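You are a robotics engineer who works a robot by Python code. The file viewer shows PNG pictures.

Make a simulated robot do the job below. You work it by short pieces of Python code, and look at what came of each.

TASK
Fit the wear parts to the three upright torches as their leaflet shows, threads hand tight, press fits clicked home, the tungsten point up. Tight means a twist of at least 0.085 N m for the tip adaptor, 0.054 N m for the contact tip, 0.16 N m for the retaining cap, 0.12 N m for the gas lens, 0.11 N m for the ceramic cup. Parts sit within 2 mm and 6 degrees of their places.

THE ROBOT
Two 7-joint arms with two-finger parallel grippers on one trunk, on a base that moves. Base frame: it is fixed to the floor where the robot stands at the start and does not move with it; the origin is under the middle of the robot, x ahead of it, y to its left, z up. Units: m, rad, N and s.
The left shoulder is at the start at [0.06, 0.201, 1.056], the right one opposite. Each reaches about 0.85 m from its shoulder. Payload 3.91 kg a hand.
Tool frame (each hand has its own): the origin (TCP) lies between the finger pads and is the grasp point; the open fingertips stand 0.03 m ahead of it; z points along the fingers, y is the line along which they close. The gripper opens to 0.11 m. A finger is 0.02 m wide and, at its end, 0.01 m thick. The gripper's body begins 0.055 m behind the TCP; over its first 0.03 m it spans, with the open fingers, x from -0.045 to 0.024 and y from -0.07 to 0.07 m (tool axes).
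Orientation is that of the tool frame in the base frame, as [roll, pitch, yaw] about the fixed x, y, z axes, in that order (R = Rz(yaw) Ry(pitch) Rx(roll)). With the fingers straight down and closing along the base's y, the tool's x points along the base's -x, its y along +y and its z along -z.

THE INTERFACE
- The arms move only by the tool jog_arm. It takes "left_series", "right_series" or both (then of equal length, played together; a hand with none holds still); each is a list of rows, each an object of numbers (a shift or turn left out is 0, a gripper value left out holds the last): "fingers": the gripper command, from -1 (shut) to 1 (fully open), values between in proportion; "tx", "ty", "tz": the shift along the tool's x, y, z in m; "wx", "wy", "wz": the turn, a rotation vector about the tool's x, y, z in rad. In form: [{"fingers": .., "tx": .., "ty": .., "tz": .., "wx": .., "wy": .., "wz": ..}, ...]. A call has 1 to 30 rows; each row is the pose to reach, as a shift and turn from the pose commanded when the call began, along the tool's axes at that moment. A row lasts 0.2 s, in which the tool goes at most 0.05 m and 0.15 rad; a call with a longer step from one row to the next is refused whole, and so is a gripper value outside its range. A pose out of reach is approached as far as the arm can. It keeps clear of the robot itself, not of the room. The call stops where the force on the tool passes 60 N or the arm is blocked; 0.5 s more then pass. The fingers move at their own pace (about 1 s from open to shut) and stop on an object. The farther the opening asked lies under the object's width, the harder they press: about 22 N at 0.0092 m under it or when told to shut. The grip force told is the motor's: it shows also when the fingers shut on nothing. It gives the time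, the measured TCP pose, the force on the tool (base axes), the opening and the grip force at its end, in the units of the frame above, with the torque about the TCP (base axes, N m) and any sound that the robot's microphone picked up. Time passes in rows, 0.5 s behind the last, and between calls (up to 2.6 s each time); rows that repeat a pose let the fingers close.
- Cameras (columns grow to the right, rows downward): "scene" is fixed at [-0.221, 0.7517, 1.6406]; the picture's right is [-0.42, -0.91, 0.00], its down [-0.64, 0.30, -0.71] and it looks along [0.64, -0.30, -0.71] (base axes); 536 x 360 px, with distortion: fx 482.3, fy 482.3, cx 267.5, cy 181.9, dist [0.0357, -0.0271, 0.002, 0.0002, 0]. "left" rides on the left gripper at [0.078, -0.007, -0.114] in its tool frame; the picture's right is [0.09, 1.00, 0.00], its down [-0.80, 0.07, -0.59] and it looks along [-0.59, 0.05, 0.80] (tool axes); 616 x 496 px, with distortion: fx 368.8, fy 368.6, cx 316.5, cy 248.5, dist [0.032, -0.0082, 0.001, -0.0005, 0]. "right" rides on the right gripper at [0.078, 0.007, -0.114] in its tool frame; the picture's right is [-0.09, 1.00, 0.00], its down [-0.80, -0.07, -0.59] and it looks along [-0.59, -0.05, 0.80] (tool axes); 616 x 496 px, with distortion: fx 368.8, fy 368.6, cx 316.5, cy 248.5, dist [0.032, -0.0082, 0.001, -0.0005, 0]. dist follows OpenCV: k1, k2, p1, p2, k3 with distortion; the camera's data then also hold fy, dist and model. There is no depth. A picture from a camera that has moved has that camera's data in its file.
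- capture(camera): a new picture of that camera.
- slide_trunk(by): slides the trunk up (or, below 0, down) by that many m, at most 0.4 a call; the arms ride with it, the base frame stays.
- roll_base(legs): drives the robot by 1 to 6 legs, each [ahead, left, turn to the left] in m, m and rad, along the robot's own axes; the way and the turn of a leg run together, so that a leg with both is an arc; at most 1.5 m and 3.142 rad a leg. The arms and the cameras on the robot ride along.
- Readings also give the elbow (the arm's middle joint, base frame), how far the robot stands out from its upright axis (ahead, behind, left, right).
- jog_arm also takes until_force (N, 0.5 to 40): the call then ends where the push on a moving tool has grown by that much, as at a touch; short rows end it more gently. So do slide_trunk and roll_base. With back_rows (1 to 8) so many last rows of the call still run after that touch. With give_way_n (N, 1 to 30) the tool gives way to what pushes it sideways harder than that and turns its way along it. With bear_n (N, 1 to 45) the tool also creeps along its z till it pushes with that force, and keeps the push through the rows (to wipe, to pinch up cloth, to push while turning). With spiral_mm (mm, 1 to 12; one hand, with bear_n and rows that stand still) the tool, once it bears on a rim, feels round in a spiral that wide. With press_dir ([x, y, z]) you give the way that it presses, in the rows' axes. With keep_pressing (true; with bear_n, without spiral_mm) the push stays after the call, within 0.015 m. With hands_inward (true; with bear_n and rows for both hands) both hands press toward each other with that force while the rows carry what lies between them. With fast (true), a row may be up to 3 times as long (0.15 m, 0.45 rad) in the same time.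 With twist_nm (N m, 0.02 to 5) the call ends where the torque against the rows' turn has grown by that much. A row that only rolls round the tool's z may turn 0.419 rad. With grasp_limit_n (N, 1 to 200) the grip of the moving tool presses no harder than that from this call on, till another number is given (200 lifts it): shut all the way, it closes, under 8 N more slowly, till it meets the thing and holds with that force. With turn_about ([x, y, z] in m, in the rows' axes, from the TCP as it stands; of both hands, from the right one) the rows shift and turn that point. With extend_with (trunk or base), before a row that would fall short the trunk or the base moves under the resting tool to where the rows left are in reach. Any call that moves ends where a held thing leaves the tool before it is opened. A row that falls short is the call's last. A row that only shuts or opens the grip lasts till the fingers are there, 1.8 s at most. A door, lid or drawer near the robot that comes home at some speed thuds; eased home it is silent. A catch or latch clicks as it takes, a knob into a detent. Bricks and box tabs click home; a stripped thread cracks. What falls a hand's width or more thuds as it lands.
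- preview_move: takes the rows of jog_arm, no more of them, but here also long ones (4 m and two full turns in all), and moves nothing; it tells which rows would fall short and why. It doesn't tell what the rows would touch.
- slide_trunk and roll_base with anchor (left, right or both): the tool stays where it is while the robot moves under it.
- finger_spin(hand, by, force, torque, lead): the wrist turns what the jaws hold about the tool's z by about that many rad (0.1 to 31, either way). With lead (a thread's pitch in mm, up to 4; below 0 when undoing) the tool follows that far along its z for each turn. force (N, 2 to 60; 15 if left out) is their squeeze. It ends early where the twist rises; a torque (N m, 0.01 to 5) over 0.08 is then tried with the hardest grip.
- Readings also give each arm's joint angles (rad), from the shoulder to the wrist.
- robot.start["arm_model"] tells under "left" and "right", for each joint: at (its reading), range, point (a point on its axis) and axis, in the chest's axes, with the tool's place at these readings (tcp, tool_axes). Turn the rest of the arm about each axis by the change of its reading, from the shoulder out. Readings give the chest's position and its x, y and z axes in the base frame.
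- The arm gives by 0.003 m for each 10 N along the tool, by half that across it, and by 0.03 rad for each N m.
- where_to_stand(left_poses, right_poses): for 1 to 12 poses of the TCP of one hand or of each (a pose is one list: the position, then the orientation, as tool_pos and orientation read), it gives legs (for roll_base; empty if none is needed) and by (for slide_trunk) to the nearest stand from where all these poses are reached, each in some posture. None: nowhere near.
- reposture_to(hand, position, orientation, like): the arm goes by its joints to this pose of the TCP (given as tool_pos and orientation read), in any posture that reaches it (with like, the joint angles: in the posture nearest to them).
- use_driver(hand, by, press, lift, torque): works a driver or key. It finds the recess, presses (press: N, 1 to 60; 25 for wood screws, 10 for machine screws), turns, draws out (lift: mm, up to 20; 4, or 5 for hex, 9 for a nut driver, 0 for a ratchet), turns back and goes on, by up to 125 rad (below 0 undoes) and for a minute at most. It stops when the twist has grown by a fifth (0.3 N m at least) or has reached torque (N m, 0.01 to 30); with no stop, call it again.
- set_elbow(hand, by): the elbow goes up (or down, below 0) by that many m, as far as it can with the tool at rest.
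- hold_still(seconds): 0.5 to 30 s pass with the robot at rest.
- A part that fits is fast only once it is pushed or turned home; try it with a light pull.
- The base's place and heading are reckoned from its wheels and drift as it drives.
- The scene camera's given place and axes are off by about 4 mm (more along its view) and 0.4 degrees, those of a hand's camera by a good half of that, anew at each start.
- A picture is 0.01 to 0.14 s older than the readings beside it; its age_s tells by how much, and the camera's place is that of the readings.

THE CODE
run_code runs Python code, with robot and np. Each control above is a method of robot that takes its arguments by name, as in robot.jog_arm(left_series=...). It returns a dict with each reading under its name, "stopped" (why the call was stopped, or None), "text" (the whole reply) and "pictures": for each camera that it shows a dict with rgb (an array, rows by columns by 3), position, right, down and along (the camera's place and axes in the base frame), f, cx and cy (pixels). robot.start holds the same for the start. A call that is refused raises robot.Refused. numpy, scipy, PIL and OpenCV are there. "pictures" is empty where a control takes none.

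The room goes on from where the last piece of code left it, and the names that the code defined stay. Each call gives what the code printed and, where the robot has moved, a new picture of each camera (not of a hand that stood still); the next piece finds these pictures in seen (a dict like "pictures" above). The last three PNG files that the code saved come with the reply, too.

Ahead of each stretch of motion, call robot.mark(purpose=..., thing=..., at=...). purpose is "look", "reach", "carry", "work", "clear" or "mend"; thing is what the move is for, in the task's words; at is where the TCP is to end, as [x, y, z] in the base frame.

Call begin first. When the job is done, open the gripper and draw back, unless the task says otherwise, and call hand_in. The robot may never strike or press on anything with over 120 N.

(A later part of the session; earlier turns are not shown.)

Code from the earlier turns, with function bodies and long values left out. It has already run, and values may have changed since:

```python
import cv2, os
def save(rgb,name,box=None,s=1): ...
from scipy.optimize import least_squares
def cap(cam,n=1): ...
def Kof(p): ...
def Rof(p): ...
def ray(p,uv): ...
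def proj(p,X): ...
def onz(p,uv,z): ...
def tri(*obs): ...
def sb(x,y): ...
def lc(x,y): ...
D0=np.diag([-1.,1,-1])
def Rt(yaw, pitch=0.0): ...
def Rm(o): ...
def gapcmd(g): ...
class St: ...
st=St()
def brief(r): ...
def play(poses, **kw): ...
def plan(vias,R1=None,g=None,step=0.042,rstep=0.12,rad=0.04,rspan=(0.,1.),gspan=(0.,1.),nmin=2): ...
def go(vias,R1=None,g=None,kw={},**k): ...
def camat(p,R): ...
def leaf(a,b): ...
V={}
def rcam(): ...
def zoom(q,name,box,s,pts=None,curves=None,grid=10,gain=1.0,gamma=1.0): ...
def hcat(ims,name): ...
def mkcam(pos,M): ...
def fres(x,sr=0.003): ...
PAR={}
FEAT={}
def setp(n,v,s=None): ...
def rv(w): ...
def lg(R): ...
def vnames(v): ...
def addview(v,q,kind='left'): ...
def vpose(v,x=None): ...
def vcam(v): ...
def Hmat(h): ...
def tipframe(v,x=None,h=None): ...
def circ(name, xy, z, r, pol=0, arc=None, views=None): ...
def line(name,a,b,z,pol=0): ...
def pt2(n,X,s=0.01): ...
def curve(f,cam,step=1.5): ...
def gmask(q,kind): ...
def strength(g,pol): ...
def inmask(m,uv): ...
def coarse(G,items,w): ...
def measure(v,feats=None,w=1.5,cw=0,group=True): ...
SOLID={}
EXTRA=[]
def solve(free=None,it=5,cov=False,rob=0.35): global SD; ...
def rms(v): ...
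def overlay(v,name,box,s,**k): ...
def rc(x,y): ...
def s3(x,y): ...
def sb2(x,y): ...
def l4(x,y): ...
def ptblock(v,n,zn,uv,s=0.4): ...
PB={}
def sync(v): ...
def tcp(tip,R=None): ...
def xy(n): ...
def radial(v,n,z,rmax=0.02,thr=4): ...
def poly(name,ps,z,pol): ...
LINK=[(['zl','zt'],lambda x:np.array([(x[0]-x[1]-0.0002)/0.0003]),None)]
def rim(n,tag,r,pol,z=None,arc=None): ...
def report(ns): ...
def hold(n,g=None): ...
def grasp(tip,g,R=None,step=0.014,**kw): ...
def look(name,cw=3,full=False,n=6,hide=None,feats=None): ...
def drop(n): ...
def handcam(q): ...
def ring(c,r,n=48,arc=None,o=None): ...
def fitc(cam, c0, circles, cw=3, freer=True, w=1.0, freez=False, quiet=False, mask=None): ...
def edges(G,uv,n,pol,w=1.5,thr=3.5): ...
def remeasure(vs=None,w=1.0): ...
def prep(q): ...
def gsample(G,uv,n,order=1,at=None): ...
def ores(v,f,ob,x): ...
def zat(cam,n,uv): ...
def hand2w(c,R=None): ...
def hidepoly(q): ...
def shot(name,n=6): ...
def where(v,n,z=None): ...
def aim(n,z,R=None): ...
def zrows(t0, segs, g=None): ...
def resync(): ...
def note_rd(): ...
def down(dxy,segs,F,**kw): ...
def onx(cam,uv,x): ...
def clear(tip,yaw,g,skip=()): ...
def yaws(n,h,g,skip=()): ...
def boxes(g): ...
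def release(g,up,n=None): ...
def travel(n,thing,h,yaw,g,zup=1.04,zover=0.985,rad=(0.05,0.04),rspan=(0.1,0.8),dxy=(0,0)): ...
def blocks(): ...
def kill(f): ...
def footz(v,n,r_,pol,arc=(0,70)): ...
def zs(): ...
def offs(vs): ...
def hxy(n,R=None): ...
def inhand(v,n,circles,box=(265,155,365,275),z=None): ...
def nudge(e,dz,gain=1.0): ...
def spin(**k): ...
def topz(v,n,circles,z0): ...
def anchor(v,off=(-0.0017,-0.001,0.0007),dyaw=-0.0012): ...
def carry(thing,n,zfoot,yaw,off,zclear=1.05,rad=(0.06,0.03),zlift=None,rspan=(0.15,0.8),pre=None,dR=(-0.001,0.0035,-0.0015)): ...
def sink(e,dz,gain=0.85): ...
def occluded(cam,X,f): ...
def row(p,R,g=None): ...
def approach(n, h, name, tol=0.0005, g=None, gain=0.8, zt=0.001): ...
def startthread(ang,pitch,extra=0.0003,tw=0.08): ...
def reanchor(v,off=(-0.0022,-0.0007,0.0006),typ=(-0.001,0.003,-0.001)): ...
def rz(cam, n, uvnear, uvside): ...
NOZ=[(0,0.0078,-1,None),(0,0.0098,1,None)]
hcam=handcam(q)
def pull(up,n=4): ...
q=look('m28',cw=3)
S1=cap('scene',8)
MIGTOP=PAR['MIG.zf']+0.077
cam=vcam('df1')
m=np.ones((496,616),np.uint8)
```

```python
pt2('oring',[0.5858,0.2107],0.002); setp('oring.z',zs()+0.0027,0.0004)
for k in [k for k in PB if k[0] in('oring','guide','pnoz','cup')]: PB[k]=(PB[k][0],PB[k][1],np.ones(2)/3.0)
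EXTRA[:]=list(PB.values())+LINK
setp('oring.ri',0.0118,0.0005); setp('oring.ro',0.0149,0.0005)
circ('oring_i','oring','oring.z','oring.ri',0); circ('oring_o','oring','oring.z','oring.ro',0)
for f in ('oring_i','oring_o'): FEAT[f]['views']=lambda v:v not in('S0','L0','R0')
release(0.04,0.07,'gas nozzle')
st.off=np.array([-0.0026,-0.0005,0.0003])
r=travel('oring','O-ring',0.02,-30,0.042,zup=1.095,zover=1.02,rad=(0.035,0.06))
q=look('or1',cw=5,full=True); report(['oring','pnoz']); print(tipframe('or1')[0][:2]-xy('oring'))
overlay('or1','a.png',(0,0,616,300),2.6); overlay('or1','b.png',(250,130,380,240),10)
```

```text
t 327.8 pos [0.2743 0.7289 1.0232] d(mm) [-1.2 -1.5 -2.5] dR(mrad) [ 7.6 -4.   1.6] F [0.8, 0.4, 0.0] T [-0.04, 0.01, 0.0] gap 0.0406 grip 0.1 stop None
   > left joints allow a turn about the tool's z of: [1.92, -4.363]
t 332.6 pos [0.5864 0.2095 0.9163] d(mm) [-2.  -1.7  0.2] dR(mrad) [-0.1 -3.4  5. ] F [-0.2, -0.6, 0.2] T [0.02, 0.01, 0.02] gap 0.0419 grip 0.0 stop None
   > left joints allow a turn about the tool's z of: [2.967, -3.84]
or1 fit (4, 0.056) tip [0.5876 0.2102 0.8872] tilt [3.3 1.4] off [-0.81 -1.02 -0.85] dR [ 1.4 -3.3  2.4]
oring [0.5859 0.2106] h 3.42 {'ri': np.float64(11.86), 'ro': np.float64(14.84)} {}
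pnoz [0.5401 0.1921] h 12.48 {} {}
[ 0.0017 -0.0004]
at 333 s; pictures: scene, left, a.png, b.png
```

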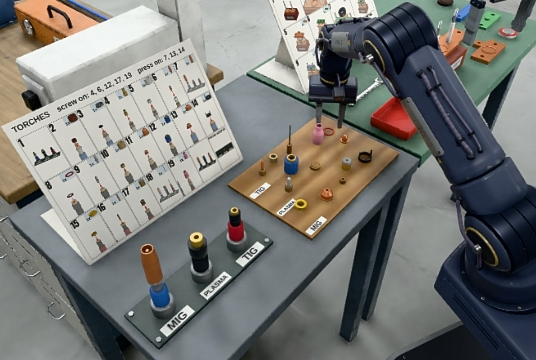

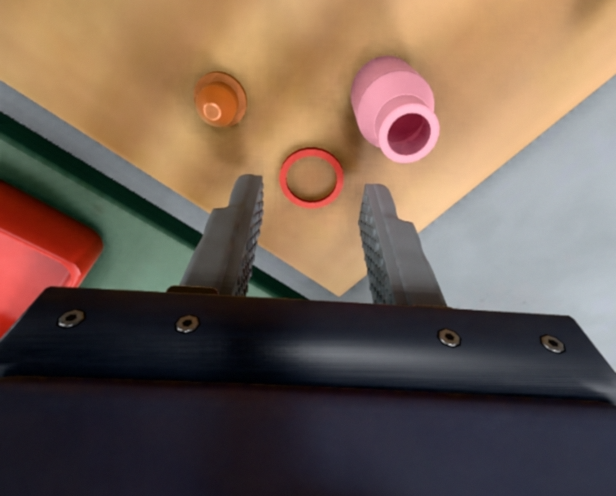

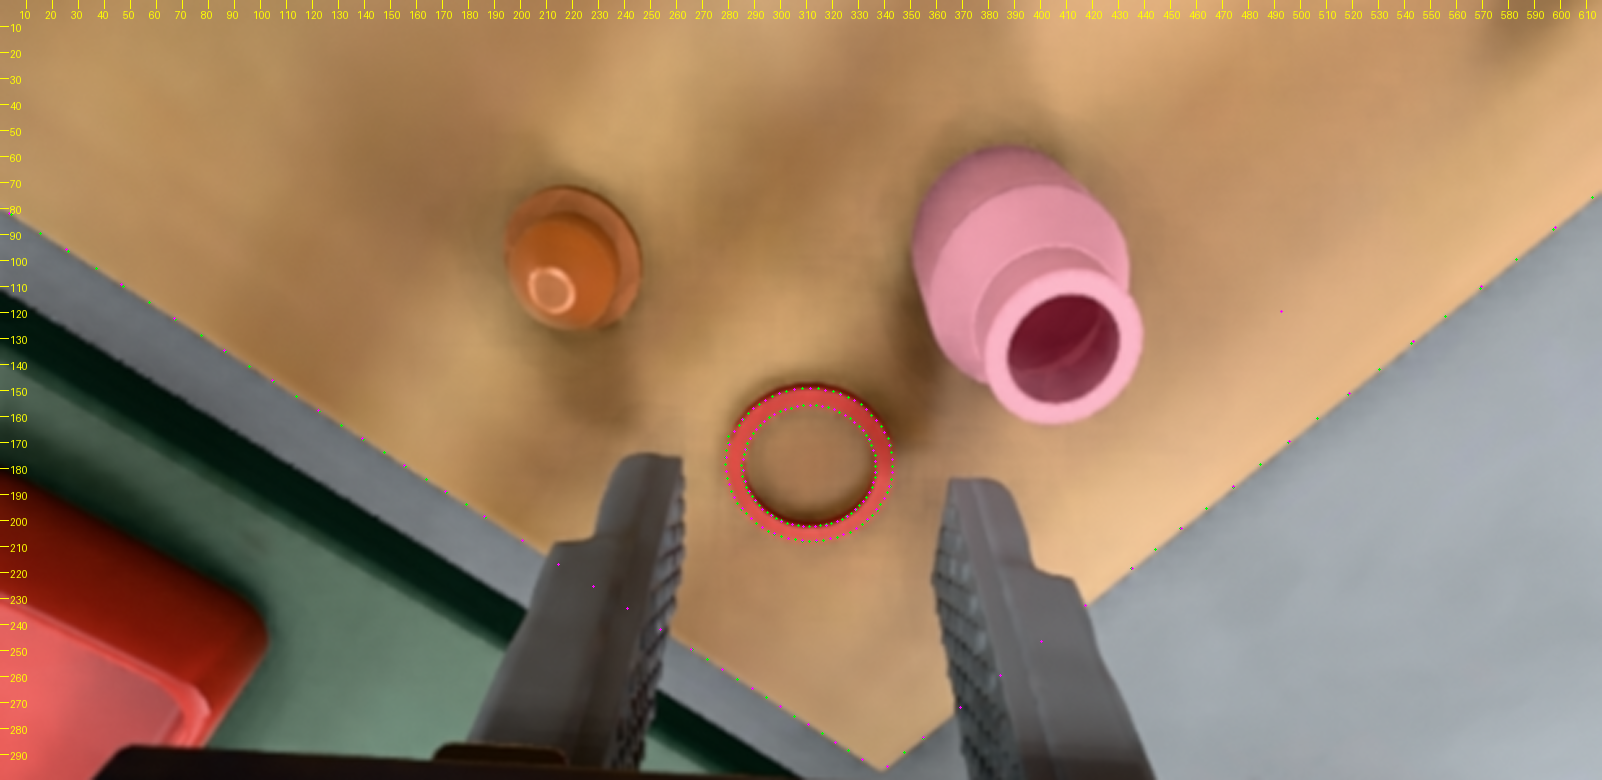

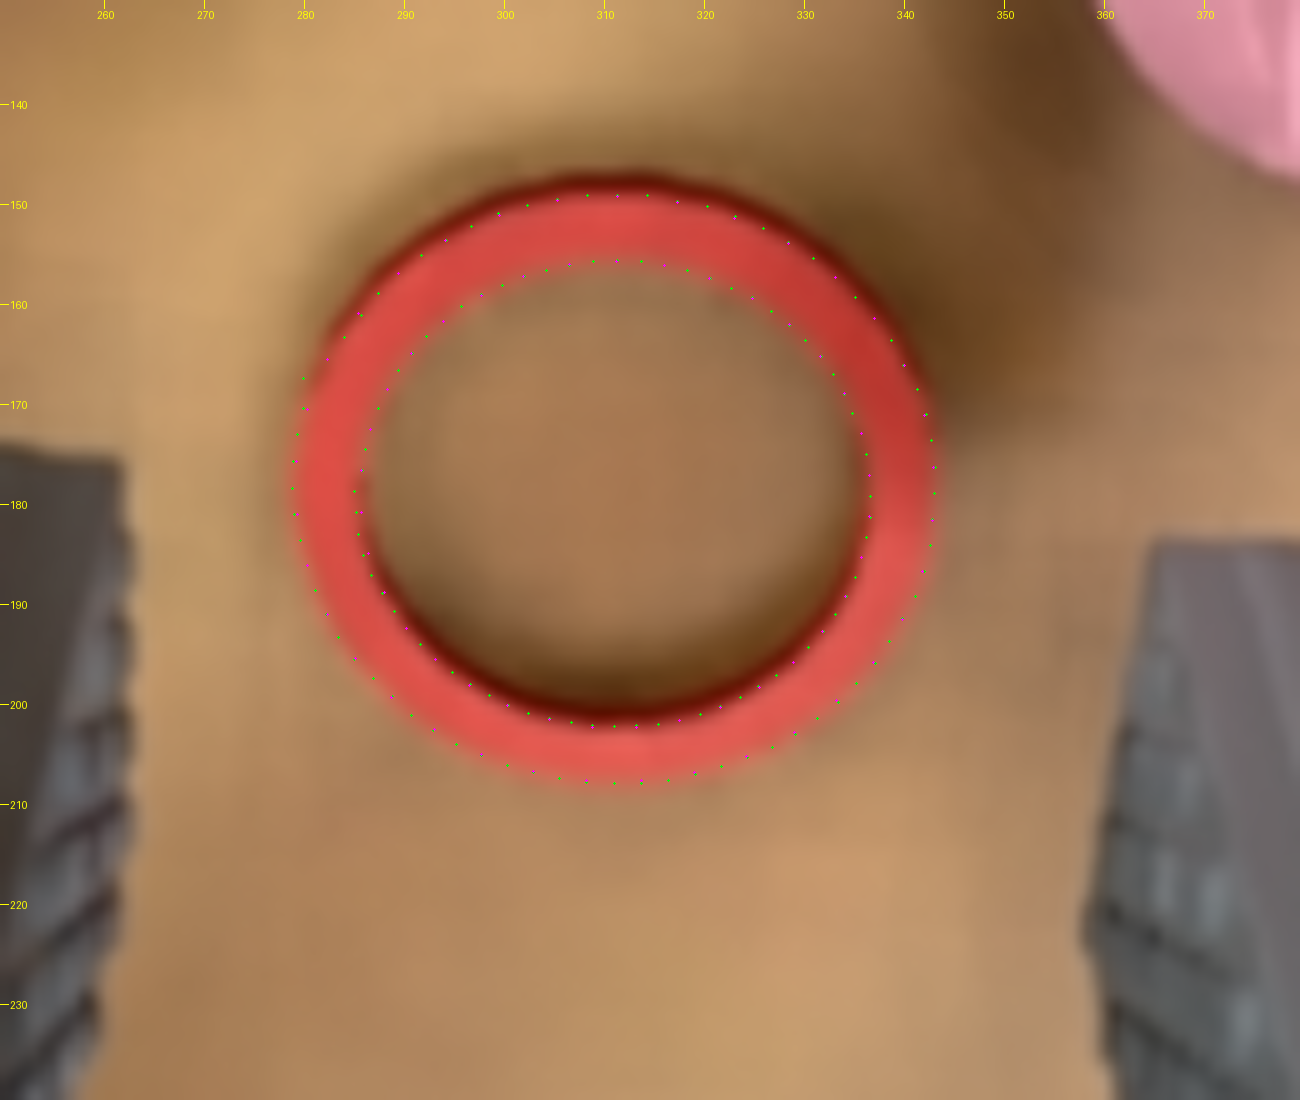

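```python
for n,o in dict(cup=dict(or1=(408.5,133.7),nz1=(281.5,260)),pnoz=dict(or1=(211.5,111.5),nz1=(187.7,189),nz2=(159,238))).items():
    for v,uv in o.items(): PB[(n,v)]=ptblock(v,n,n+'.z',uv,0.6)
for k in [k for k in PB if k[0] in('pnoz','cup') and k[1] in('S0','L0')]: PB[k]=(PB[k][0],PB[k][1],np.ones(2)/1.0)
EXTRA[:]=list(PB.values())+LINK; solve(it=3); print(radial('or1','cup',PAR['cup.z']),radial('or1','pnoz',PAR['pnoz.z']))
setp('cup.ri',0.0063,0.001); setp('cup.ro',0.009,0.001); FEAT['cup_i']['on']=FEAT['cup_o']['on']=True; FEAT['cup_o']['pol']=1
rim('pnoz','o',3.0,1); FEAT['pnoz_o']['views']=lambda v:v not in('S0','L0','R0')
for v in ('or1','nz1','nz2'): measure(v,['cup_i','cup_o','pnoz_o'],cw=2)
measure('df1',['oring_i','oring_o'])
solve(it=3); report(['cup','pnoz','oring']); p,R=sync('or1'); print(rms('or1'),p-[*xy('oring'),zs()])
e=p-np.r_[hxy('oring'),zs()]
robot.mark(purpose='reach',thing='O-ring',at=tcp([*xy('oring'),zs()+0.001]).tolist())
r=down(-e[:2],[(0.003,.003),(e[2]-0.0065,.005),(0.006,.0008)],2.0)
q=look('or2',cw=3); p,R=tipframe('or2'); print(p-[*hxy('oring'),zs()])
overlay('or2','b.png',(250,130,380,250),9)
```

```text
[(np.float64(6.2), 43.7), (np.float64(8.8), -14.5)] [(np.float64(2.3), 12.1), (np.float64(3.2), -20.4)]
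cup [0.5643 0.2535] h 50.4 {'ri': np.float64(6.34), 'ro': np.float64(9.01)} {}
pnoz [0.5384 0.1922] h 18.18 {'ro': np.float64(3.26)} {}
oring [0.5859 0.2106] h 3.41 {'ri': np.float64(11.84), 'ro': np.float64(14.83)} {}
(7, 0.078) [ 0.0018 -0.0005  0.018 ]
t 335.5 pos [0.5854 0.2117 0.8972] d(mm) [ -3.    0.5 -18.9] dR(mrad) [-0.1 -3.4  5. ] F [-0.3, 0.2, -0.2] T [0.01, 0.0, 0.01] gap 0.0419 grip 0.0 stop stopped in row 12 (left hand): the force on the tool changed by as much as was asked; the commanded pose now lies on the row's line, as far along as the tool got
   > left joints allow a turn about the tool's z of: [2.967, -3.84]
   > stopped in row 12 (left hand): the force on the tool changed by as much as was asked; the commanded pose now lies on the row's line, as far along as the tool got
or2 fit (7, 0.121) tip [0.5858 0.2116 0.8696] tilt [3.6 0.7] off [-0.71  0.13  0.59] dR [ 0.6 -3.6  2.8]
[-0.      0.0012  0.0005]
at 335 s; pictures: scene, left, b.png
```

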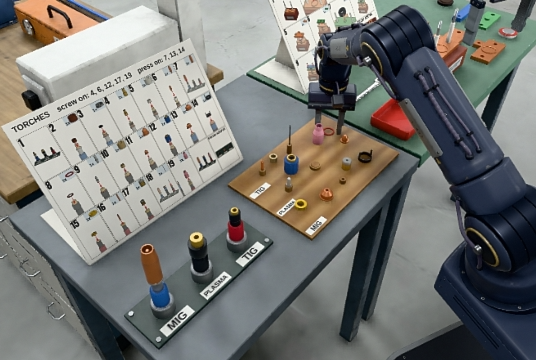

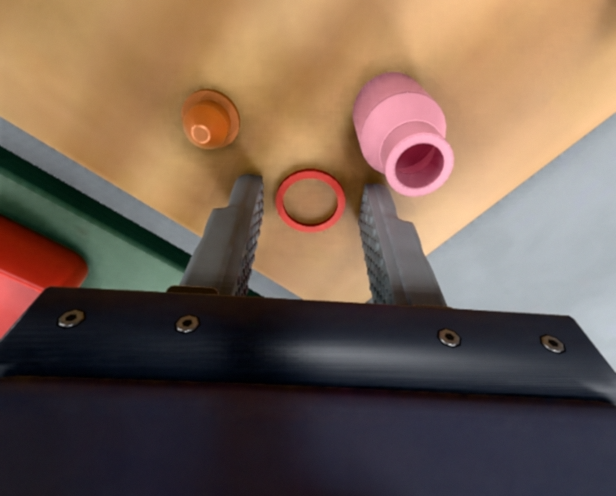

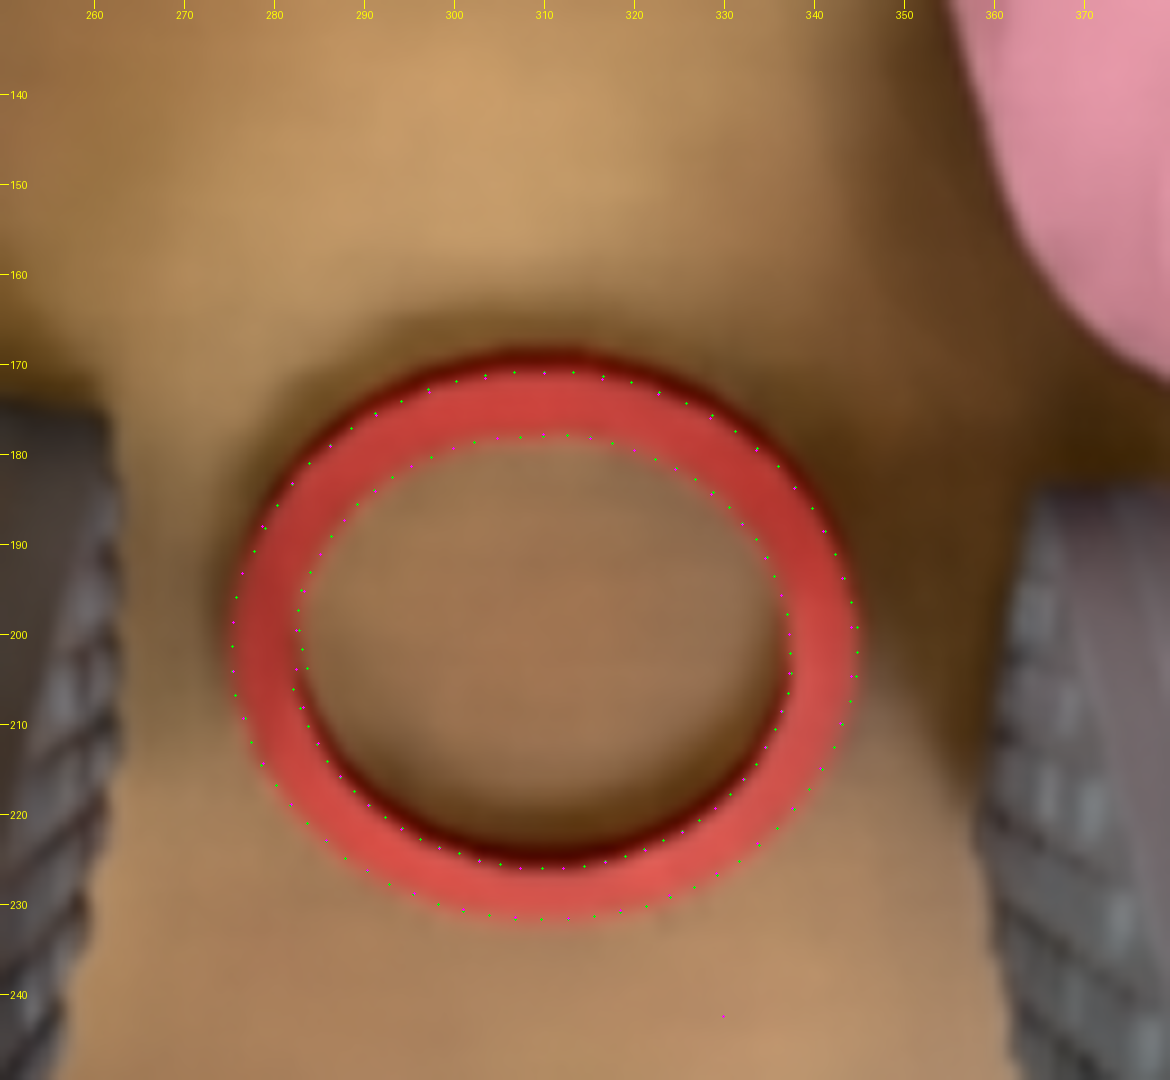

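```python
r=play([(st.p.copy(),st.R,0.0238)])
drop('oring'); q=look('or3',cw=3); p,R=tipframe('or3'); print('tip over tray',p[2]-zs())
ORG=[(0,0.0118,0,None),(0,0.0148,0,(0,60)),(0,0.0148,0,(120,180))]
c=inhand('or3','oring',ORG,box=(255,150,375,250))
```

```text
t 336.2 pos [0.5868 0.2119 0.8985] d(mm) [0.3 0.4 1.5] dR(mrad) [-0.1 -3.4  5. ] F [-0.5, 0.9, -0.4] T [0.0, -0.01, -0.04] gap 0.0288 grip 11.5 stop None
   > left joints allow a turn about the tool's z of: [2.967, -3.84]
or3 fit (5, 0.128) tip [0.5863 0.2111 0.8697] tilt [2.3 0.9] off [-0.22 -0.39  0.68] dR [ 0.9 -2.3  3.4]
tip over tray 0.000596278400501915
  expected [-0.07 -0.57  2.12]
  circle at [1.41 0.15 2.12] r [12.08 15.3  15.37] n [72, 24, 24] med mm 0.145
at 336 s; pictures: scene, left, a.png
```

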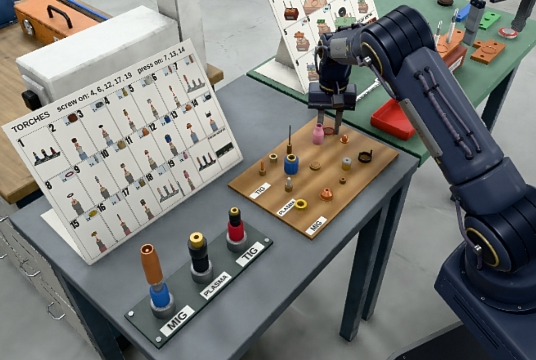

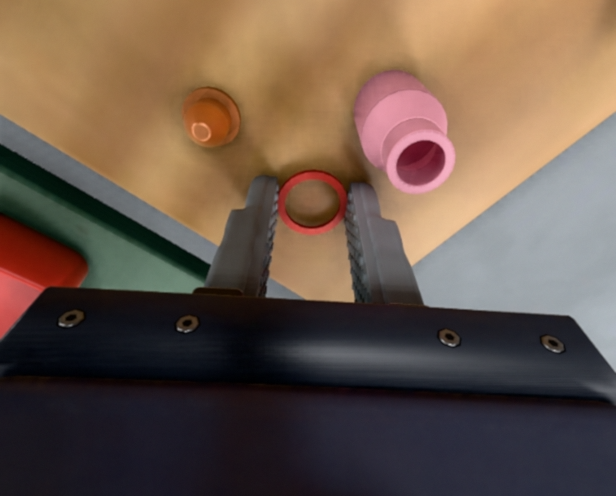

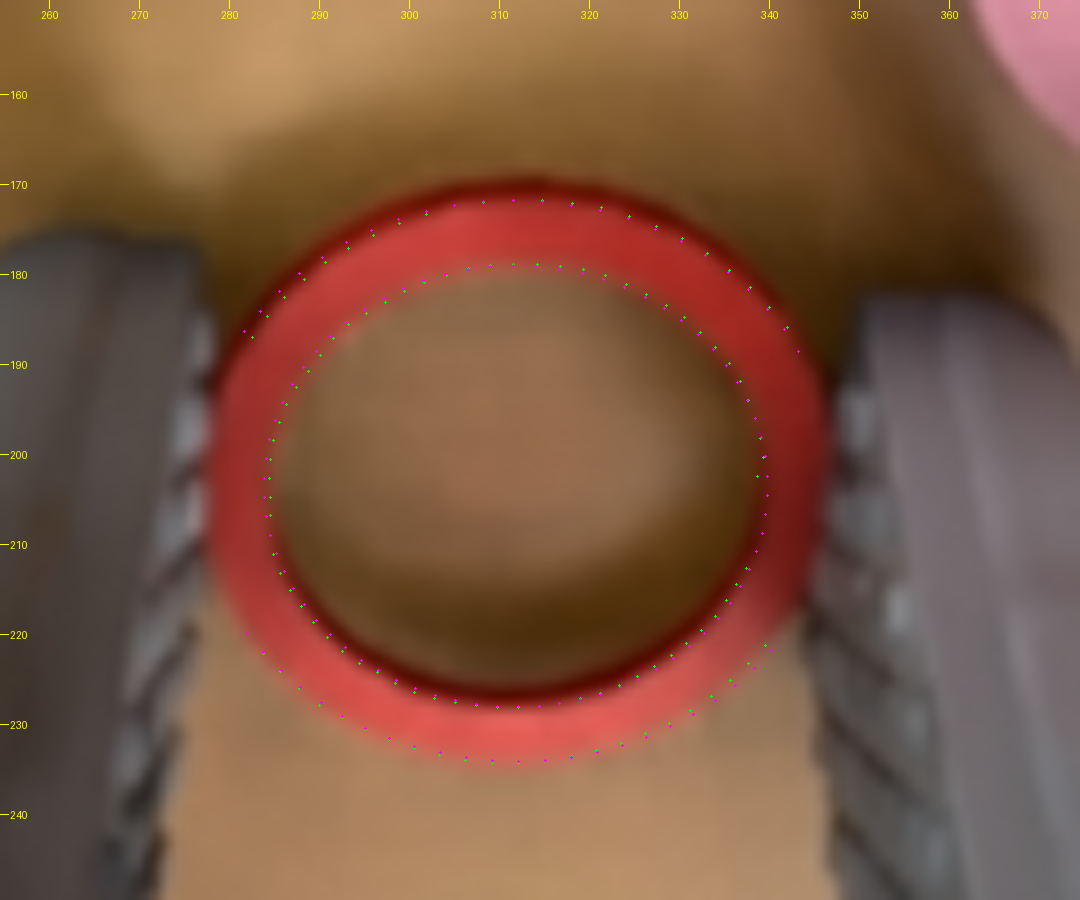

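```python
def fitpose(cam,c0,circles,w0=(0,0),cw=2,freez=0.003,freer=None,quiet=False):
    G=prep(cam); o=cam['position']; M=Rof(cam); x=np.r_[c0,w0,[k[1] for k in circles]]
    for rep in range(4):
        Rw=rv([x[3],x[4],0]); E=[]; dbg=[]; its=[]
        for (dz,_,pol,arc),r_ in zip(circles,x[5:]):
            X,N=ring(np.array([0,0,dz]),r_,72,arc,o-x[:3]); X=x[:3]+X@Rw.T; Tn=np.cross([0,0,1],N)@Rw.T; N=N@Rw.T
            uv=proj(cam,X); tt=proj(cam,X+1e-4*Tn)-uv; nn=proj(cam,X+1e-4*N)-uv
            n2=np.stack([tt[:,1],-tt[:,0]],1); n2/=np.linalg.norm(n2,axis=1)[:,None]; n2*=np.sign((n2*nn).sum(1))[:,None]; its.append((uv,n2,pol)); dbg.append(uv)
        sh=coarse(G,its,cw) if rep==0 and cw else 0
        E=[edges(G,uv+sh,n2,pol,1.3 if rep<2 else 1.0,thr=2.0) for uv,n2,pol in its]
        Dn=[np.c_[cv2.undistortPoints(e[:,None].astype(float),Kof(cam),np.array(cam['dist'],float))[:,0],np.ones(len(e))]@M for e,b in E]
        def res(x):
            Rw=rv([x[3],x[4],0]); oo=Rw.T@(o-x[:3]); out=[]
            for k,d in enumerate(Dn):
                d=d@Rw; t=(circles[k][0]-oo[2])/d[:,2]; out.append((np.linalg.norm(oo[:2]+t[:,None]*d[:,:2],axis=1)-x[5+k])*np.clip(E[k][1]/10,.4,1)/1e-4)
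            return np.concatenate(out)
        def full(x):
            r=res(x); r=np.sign(r)*np.sqrt(2*1.5**2*np.log1p(.5*(r/1.5)**2))
            return np.r_[r,(x[2]-c0[2])/freez,x[3:5]/0.2,(x[5:]-[k[1] for k in circles])/(freer or 1e-6)]
        x=least_squares(full,x,x_scale=np.r_[[1e-3]*3,.05,.05,[1e-3]*len(circles)]).x
    if not quiet: print('  centre',np.round(x[:3]*1e3,2),'tilt deg',np.round(np.degrees(x[3:5]),1),'r',np.round(x[5:]*1e3,2),'med',round(float(np.median(np.abs(res(x))))*.1,3))
    cam['dbg']=[np.concatenate([e for e,b in E]),np.concatenate(dbg)]; return x
p,R=tipframe('or2'); e=D0@R.T@(np.r_[xy('oring'),PAR['oring.z']]-p); print(e)
x=fitpose(handcam(V['or2']),e,ORG,freez=1e-6,freer=0.001)
ORG2=[(k[0],r_,k[2],k[3]) for k,r_ in zip(ORG,x[5:])]
hcam=handcam(V['or3']); x=fitpose(hcam,[0.001,0,0.0025],ORG2)
zoom(hcam,'a.png',(255,150,375,250),9,curves=hcam['dbg'])
```

```text
[ 0.0006 -0.0008  0.0022]
  centre [ 0.59 -0.76  2.21] tilt deg [-0.1  0.4] r [11.87 14.92 14.98] med 0.029
  centre [0.45 0.16 3.72] tilt deg [-3.5 -1.7] r [11.87 14.92 14.98] med 0.037
at 336 s; pictures: a.png
```

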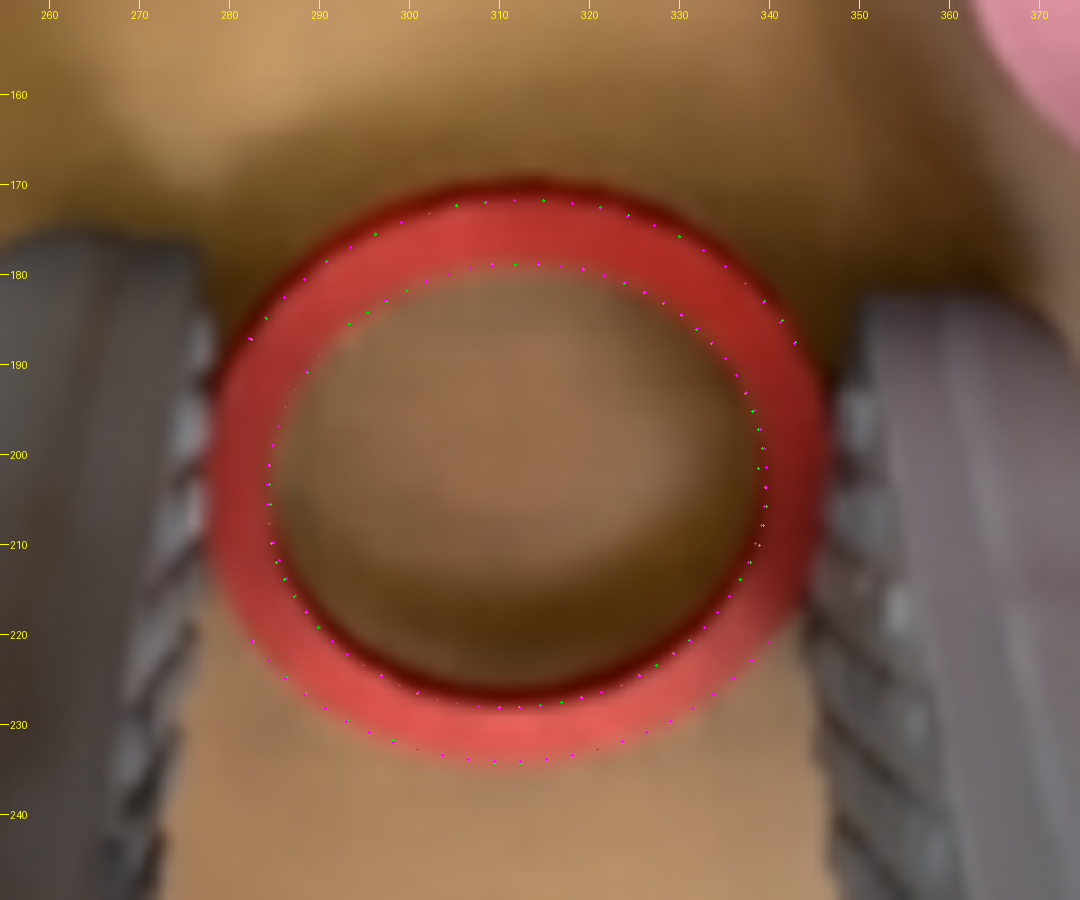

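```python
cam=vcam('c1')
def znear(cam,n,uv,r_):
    o,d=ray(cam,uv); a=xy(n)-o[:2]; t=(np.linalg.norm(a)-r_)/np.linalg.norm(d[:2]); return o[2]+t*d[2]
setp('PLA.zb',znear(cam,'PLA',(325,79.5),0.0109)); print('brass height',PAR['PLA.z']-PAR['PLA.zb'],radial('c1','PLA',PAR['PLA.zb']))
st.held=(np.array([0.00045,0.00016,0.001]),[(-0.001,0.004,0.015)])
anchor('or3',off=(-0.002,-0.0009,0.0003),dyaw=0.001)
r=carry('O-ring','PLA',PAR['PLA.z']+0.005,-30,(-2.0,-0.8,1.2),zclear=1.03,zlift=1.01,rad=(0.04,0.03),dR=(0.003,-0.002,0.001))
q=look('p1',cw=4,full=True); hcam=handcam(q); x=fitpose(hcam,[0.00045,0,0.0037],ORG2); e=where('p1','PLA'); report(['PLA'])
zoom(hcam,'a.png',(255,120,375,250),9,curves=hcam['dbg'])
```

```text
brass height 0.018258996060544597 [(np.float64(1.2), 8.3), (np.float64(10.1), -8.0), (np.float64(15.7), -6.6), (np.float64(15.9), -6.6), (np.float64(17.1), 18.6)]
t 341.1 pos [0.3132 0.6406 1.015 ] d(mm) [-1.1 -3.3  2.4] dR(mrad) [-0.1 -3.4  5. ] F [0.8, 0.6, -0.4] T [0.01, 0.01, -0.04] gap 0.0288 grip 12.1 stop None
   > left joints allow a turn about the tool's z of: [1.571, -5.061]
p1 fit (14, 0.036) tip [0.3112 0.6412 0.9859] tilt [3.1 0.8] off [-3.05 -2.79  1.28] dR [ 0.8 -3.1  3.5]
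  centre [0.4  0.18 3.81] tilt deg [-4.  -2.2] r [11.87 14.92 14.98] med 0.057
  part foot from PLA [-1.06 -1.98  4.89]
PLA [0.3128 0.6431] h 113.42 {'ri': np.float64(4.81), 'ro': np.float64(10.96)} {'zb': np.float64(94.97)}
at 341 s; pictures: scene, left, a.png
```

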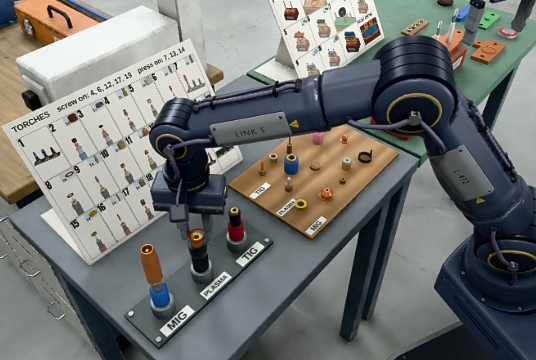

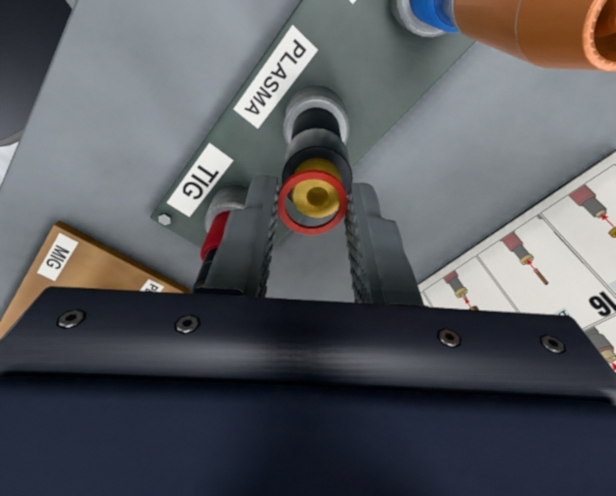

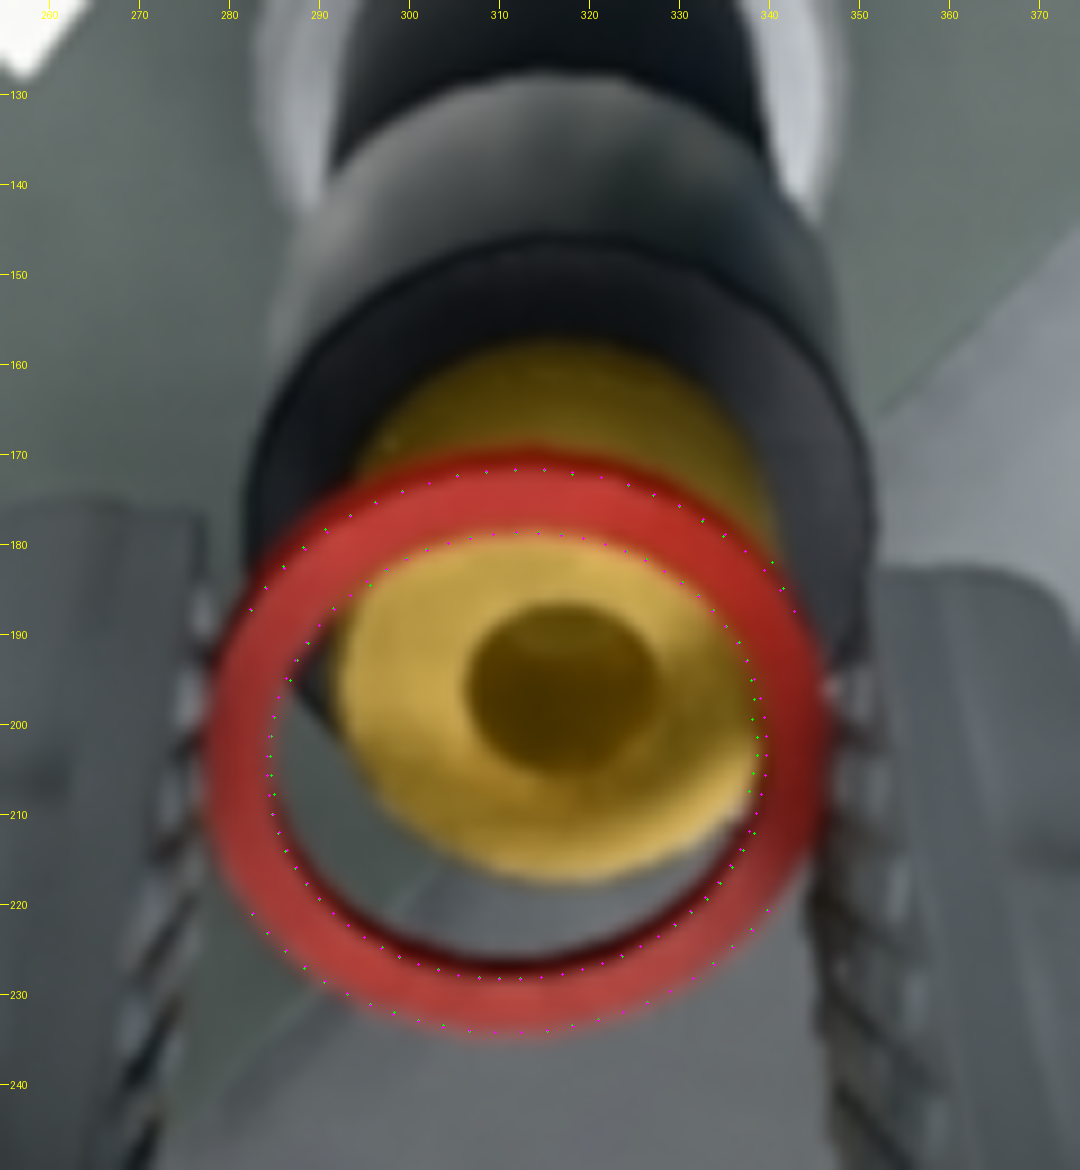

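```python
r=sink(e,e[2]-0.0023,gain=0.8)
q=look('p2',cw=3); e=where('p2','PLA')
cam=vcam('p2'); print(znear(vcam('p1'),'PLA',(317,157.3),0.0112)-PAR['PLA.z'], znear(vcam('p1'),'PLA',(317,145.8),0.0168)-PAR['PLA.z'])
zoom(cam,'a.png',(255,120,375,250),8,curves=[proj(cam,ring(np.r_[xy('PLA'),PAR['PLA.z']],0.0109)[0]),proj(cam,ring(np.r_[xy('PLA'),PAR['PLA.z']],0.0048)[0])])
```

```text
t 341.9 pos [0.3124 0.6436 1.0098] d(mm) [-2.7 -1.9 -0.2] dR(mrad) [-2.  -2.3  5. ] F [-0.1, 0.2, 0.3] T [0.03, 0.0, -0.01] gap 0.0288 grip 11.9 stop None
   > left joints allow a turn about the tool's z of: [1.571, -5.061]
p2 fit (14, 0.035) tip [0.3126 0.6434 0.9823] tilt [ 2.9 -0.6] off [-2.52 -2.14  0.31] dR [-0.6 -2.9  3.9]
  part foot from PLA [0.31 0.26 1.33]
-0.016828550594495284 -0.016489240366094338
at 342 s; pictures: scene, left, a.png
```

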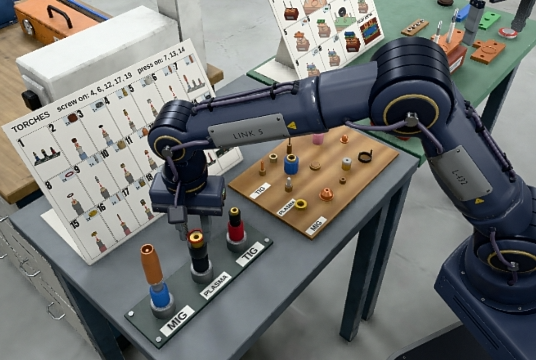

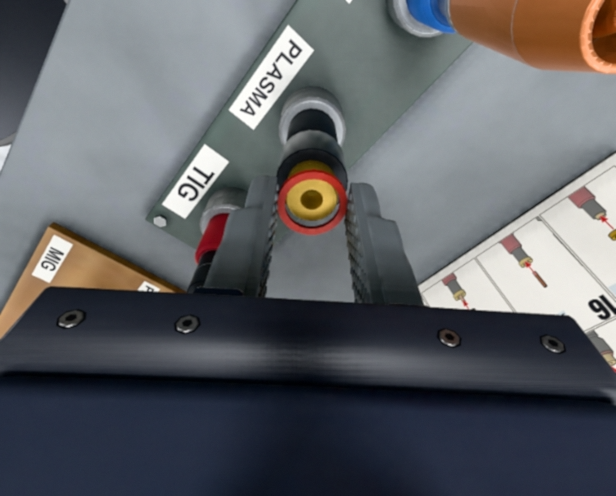

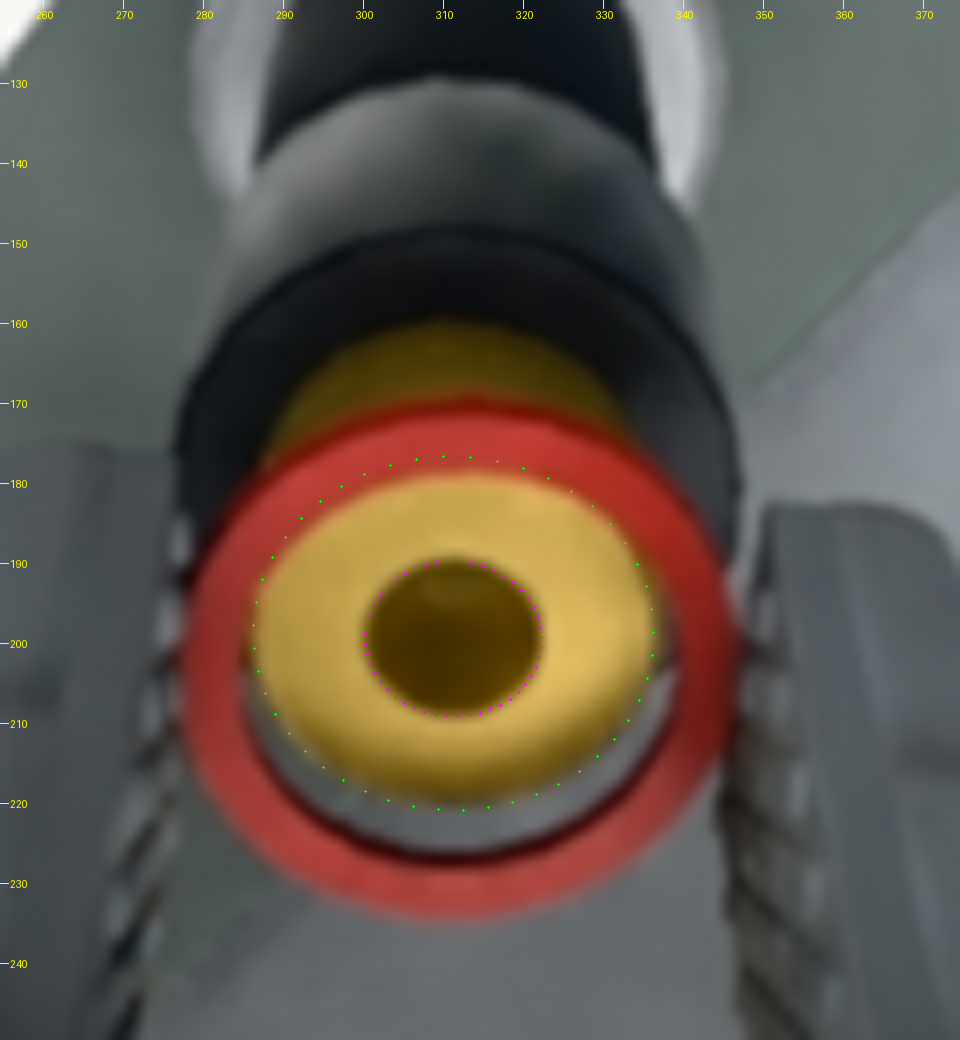

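```python
r=down(-e[:2]*0.7,[(0.004,.001),(0.0105,.003),(0.005,.0009)],2.5)
q=look('p3',cw=3); e=where('p3','PLA')
zoom(vcam('p3'),'a.png',(255,140,375,260),8)
```

```text
t 343.6 pos [0.3138 0.6436 1.0071] d(mm) [-1.3 -1.9 -2.9] dR(mrad) [-1.  -0.6  2. ] F [-0.7, -1.4, 0.8] T [-0.05, 0.05, 0.02] gap 0.0288 grip 12.6 stop stopped in row 6 (left hand): the force on the tool changed by as much as was asked; the commanded pose now lies on the row's line, as far along as the tool got
   > left joints allow a turn about the tool's z of: [1.571, -5.061]
   > stopped in row 6 (left hand): the force on the tool changed by as much as was asked; the commanded pose now lies on the row's line, as far along as the tool got
p3 fit (14, 0.037) tip [0.3128 0.644  0.9794] tilt [ 1. -1.] off [-2.1  -1.34  0.13] dR [-1.  -1.   3.8]
  part foot from PLA [ 0.52  0.87 -1.55]
at 344 s; pictures: scene, left, a.png
```

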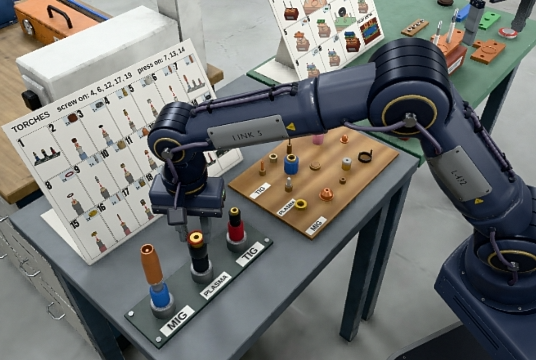

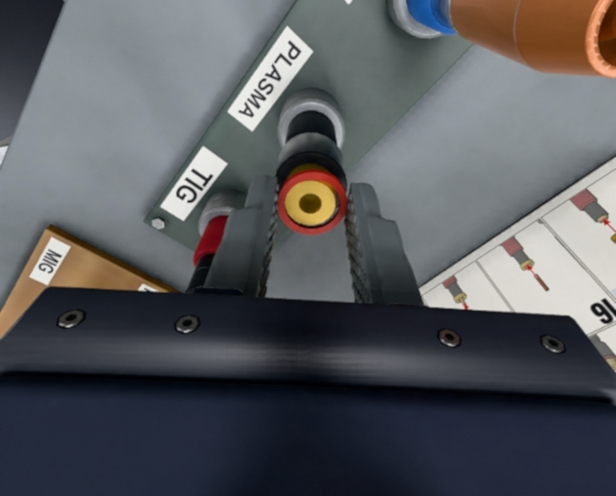

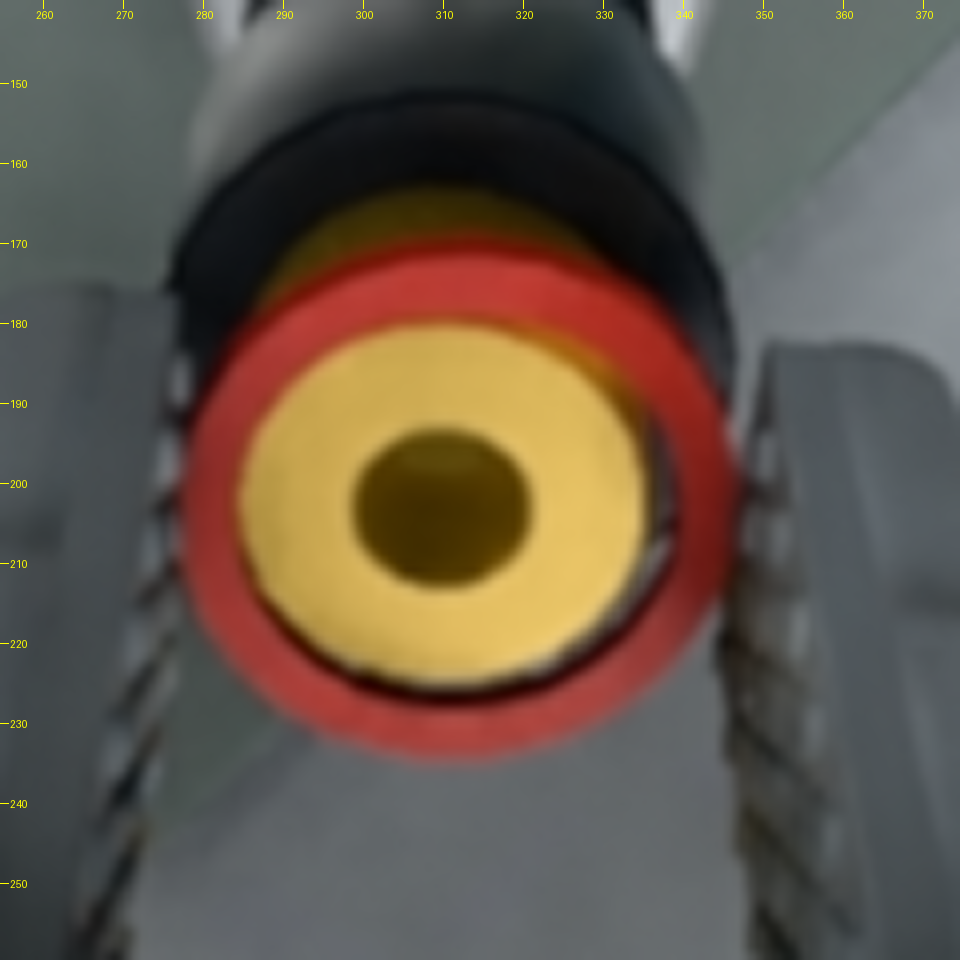

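```python
r=down(-e[:2]*0.9,[(0.0004,.001),(0.002,.001),(0.0095,.003),(0.005,.0009)],3.5)
q=look('p4',cw=3); e=where('p4','PLA'); x=fitpose(handcam(q),[0.00045,0,0.0037],[(0,0.01492,0,(0,60))],freez=1e-6)
zoom(vcam('p4'),'a.png',(255,140,375,260),8)
```

```text
t 346.6 pos [0.3116 0.6428 0.9948] d(mm) [ -3.3  -2.6 -12.5] dR(mrad) [1.  0.6 2. ] F [-1.1, 0.0, 0.2] T [-0.04, 0.11, 0.01] gap 0.0288 grip 12.5 stop stopped in row 12 (left hand): the force on the tool changed by as much as was asked; the commanded pose now lies on the row's line, as far along as the tool got
   > left joints allow a turn about the tool's z of: [1.571, -5.061]
   > stopped in row 12 (left hand): the force on the tool changed by as much as was asked; the commanded pose now lies on the row's line, as far along as the tool got
p4 fit (14, 0.031) tip [0.3123 0.6434 0.9667] tilt [0.6 0.1] off [-2.18 -1.16 -0.31] dR [ 0.1 -0.6  3.9]
  part foot from PLA [ -0.03   0.27 -14.29]
  centre [-0.35 -0.1   3.7 ] tilt deg [-4.3 -8. ] r [14.92] med 0.033
at 347 s; pictures: scene, left, a.png
```

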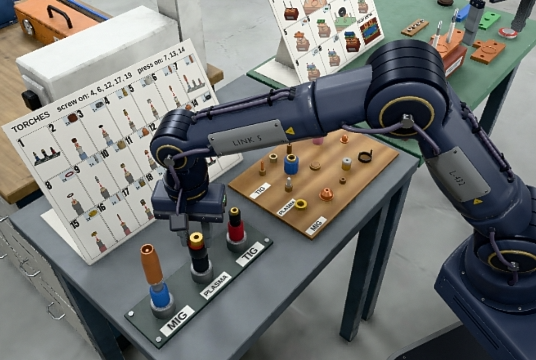

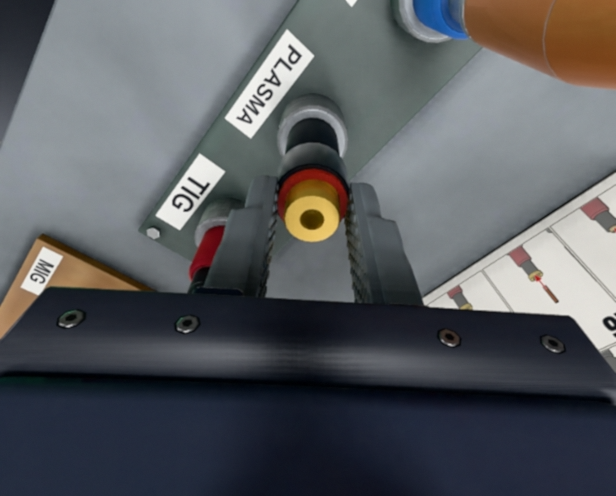

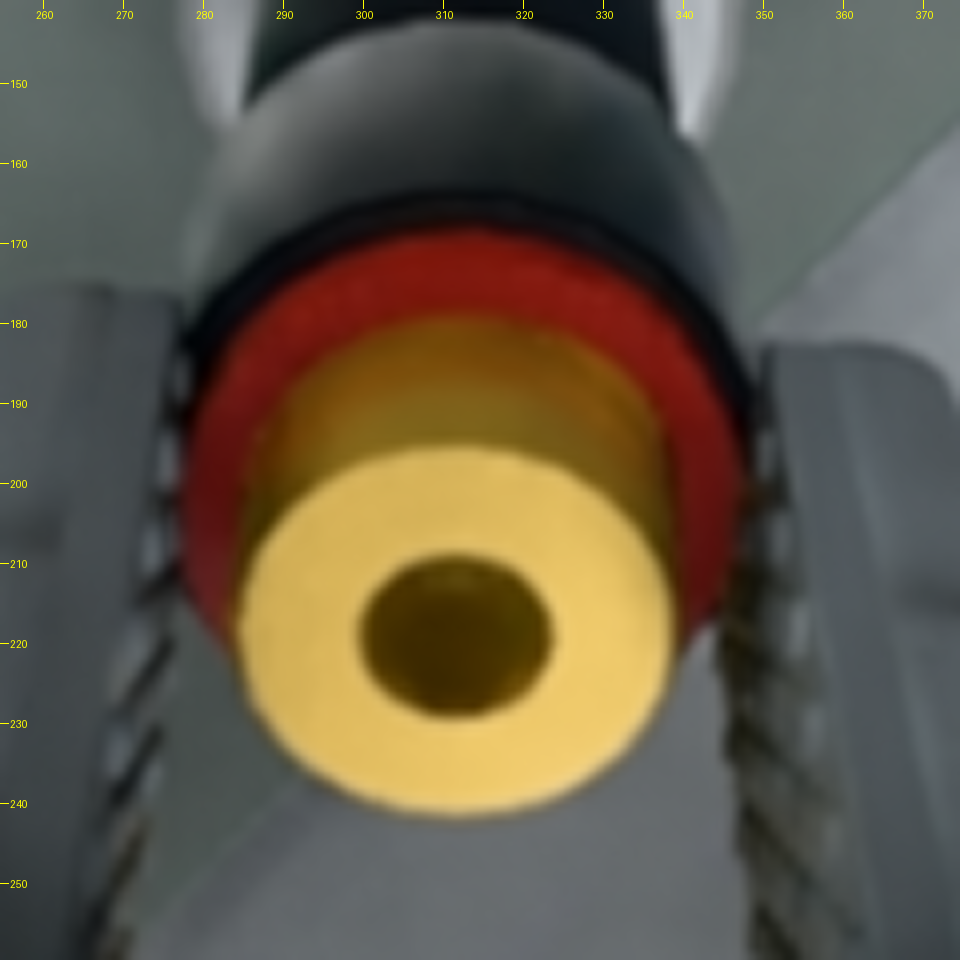

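```python
release(0.04,0.05,'O-ring')
q=look('p5',cw=3); cam=vcam('p5')
zb=PAR['PLA.z']-0.016
zoom(cam,'a.png',(255,140,375,260),9,curves=[proj(cam,ring(np.r_[xy('PLA'),zb+0.0027],0.0149,60)[0]),proj(cam,ring(np.r_[xy('PLA'),zb],0.0149,60,(0,80),cam['position'])[0])],gamma=.7)
yaws('elec',0.017,0.024)
cam=vcam('ins3'); zoom(cam,'b.png',(185,75,260,160),12); print(rz(cam,'elec',(226,83.5),(249.3,112)))
for v in ('ins3','df2'): print([ (h,radial(v,'elec',zs()+h*1e-3,0.011,thr=8)) for h in (10,11,12,13,14,15,16)])
```

```text
t 348.1 pos [0.3115 0.6421 0.9957] d(mm) [-3.  -2.5  0.7] dR(mrad) [1.  0.6 2. ] F [0.5, -0.1, 0.4] T [0.04, -0.01, 0.0] gap 0.0402 grip 0.0 stop None
   > left joints allow a turn about the tool's z of: [1.571, -5.061]
p5 fit (16, 0.044) tip [0.3116 0.6427 0.9674] tilt [ 0.7 -0.6] off [-2.9  -1.9   0.34] dR [-0.6 -0.6  3.6]
elec [(-120, 18.7, 'cap'), (-105, 16.9, 'cap'), (-90, 17.4, 'cap'), (-75, 20.7, 'gask'), (-60, 20.5, 'gask'), (-45, 22.8, 'gask'), (-30, 27.2, 'gask'), (-15, 32.3, 'gask'), (0, 26.2, 'cap'), (15, 20.3, 'cap'), (30, 17.0, 'cap'), (45, 17.2, 'cap'), (60, 18.7, 'cap'), (75, 16.9, 'cap'), (90, 17.4, 'cap'), (105, 20.7, 'gask'), (120, 20.5, 'gask')]
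(np.float64(8.011857768140501), np.float64(4.0508882169062455))
[(10, []), (11, []), (12, []), (13, []), (14, []), (15, []), (16, [(np.float64(5.7), -11.9)])]
[(10, []), (11, [(np.float64(7.4), -8.1), (np.float64(7.6), -8.2)]), (12, [(np.float64(7.7), -8.5)]), (13, []), (14, []), (15, []), (16, [(np.float64(3.8), 9.2), (np.float64(5.5), -13.4)])]
at 348 s; pictures: scene, left, a.png, b.png
```

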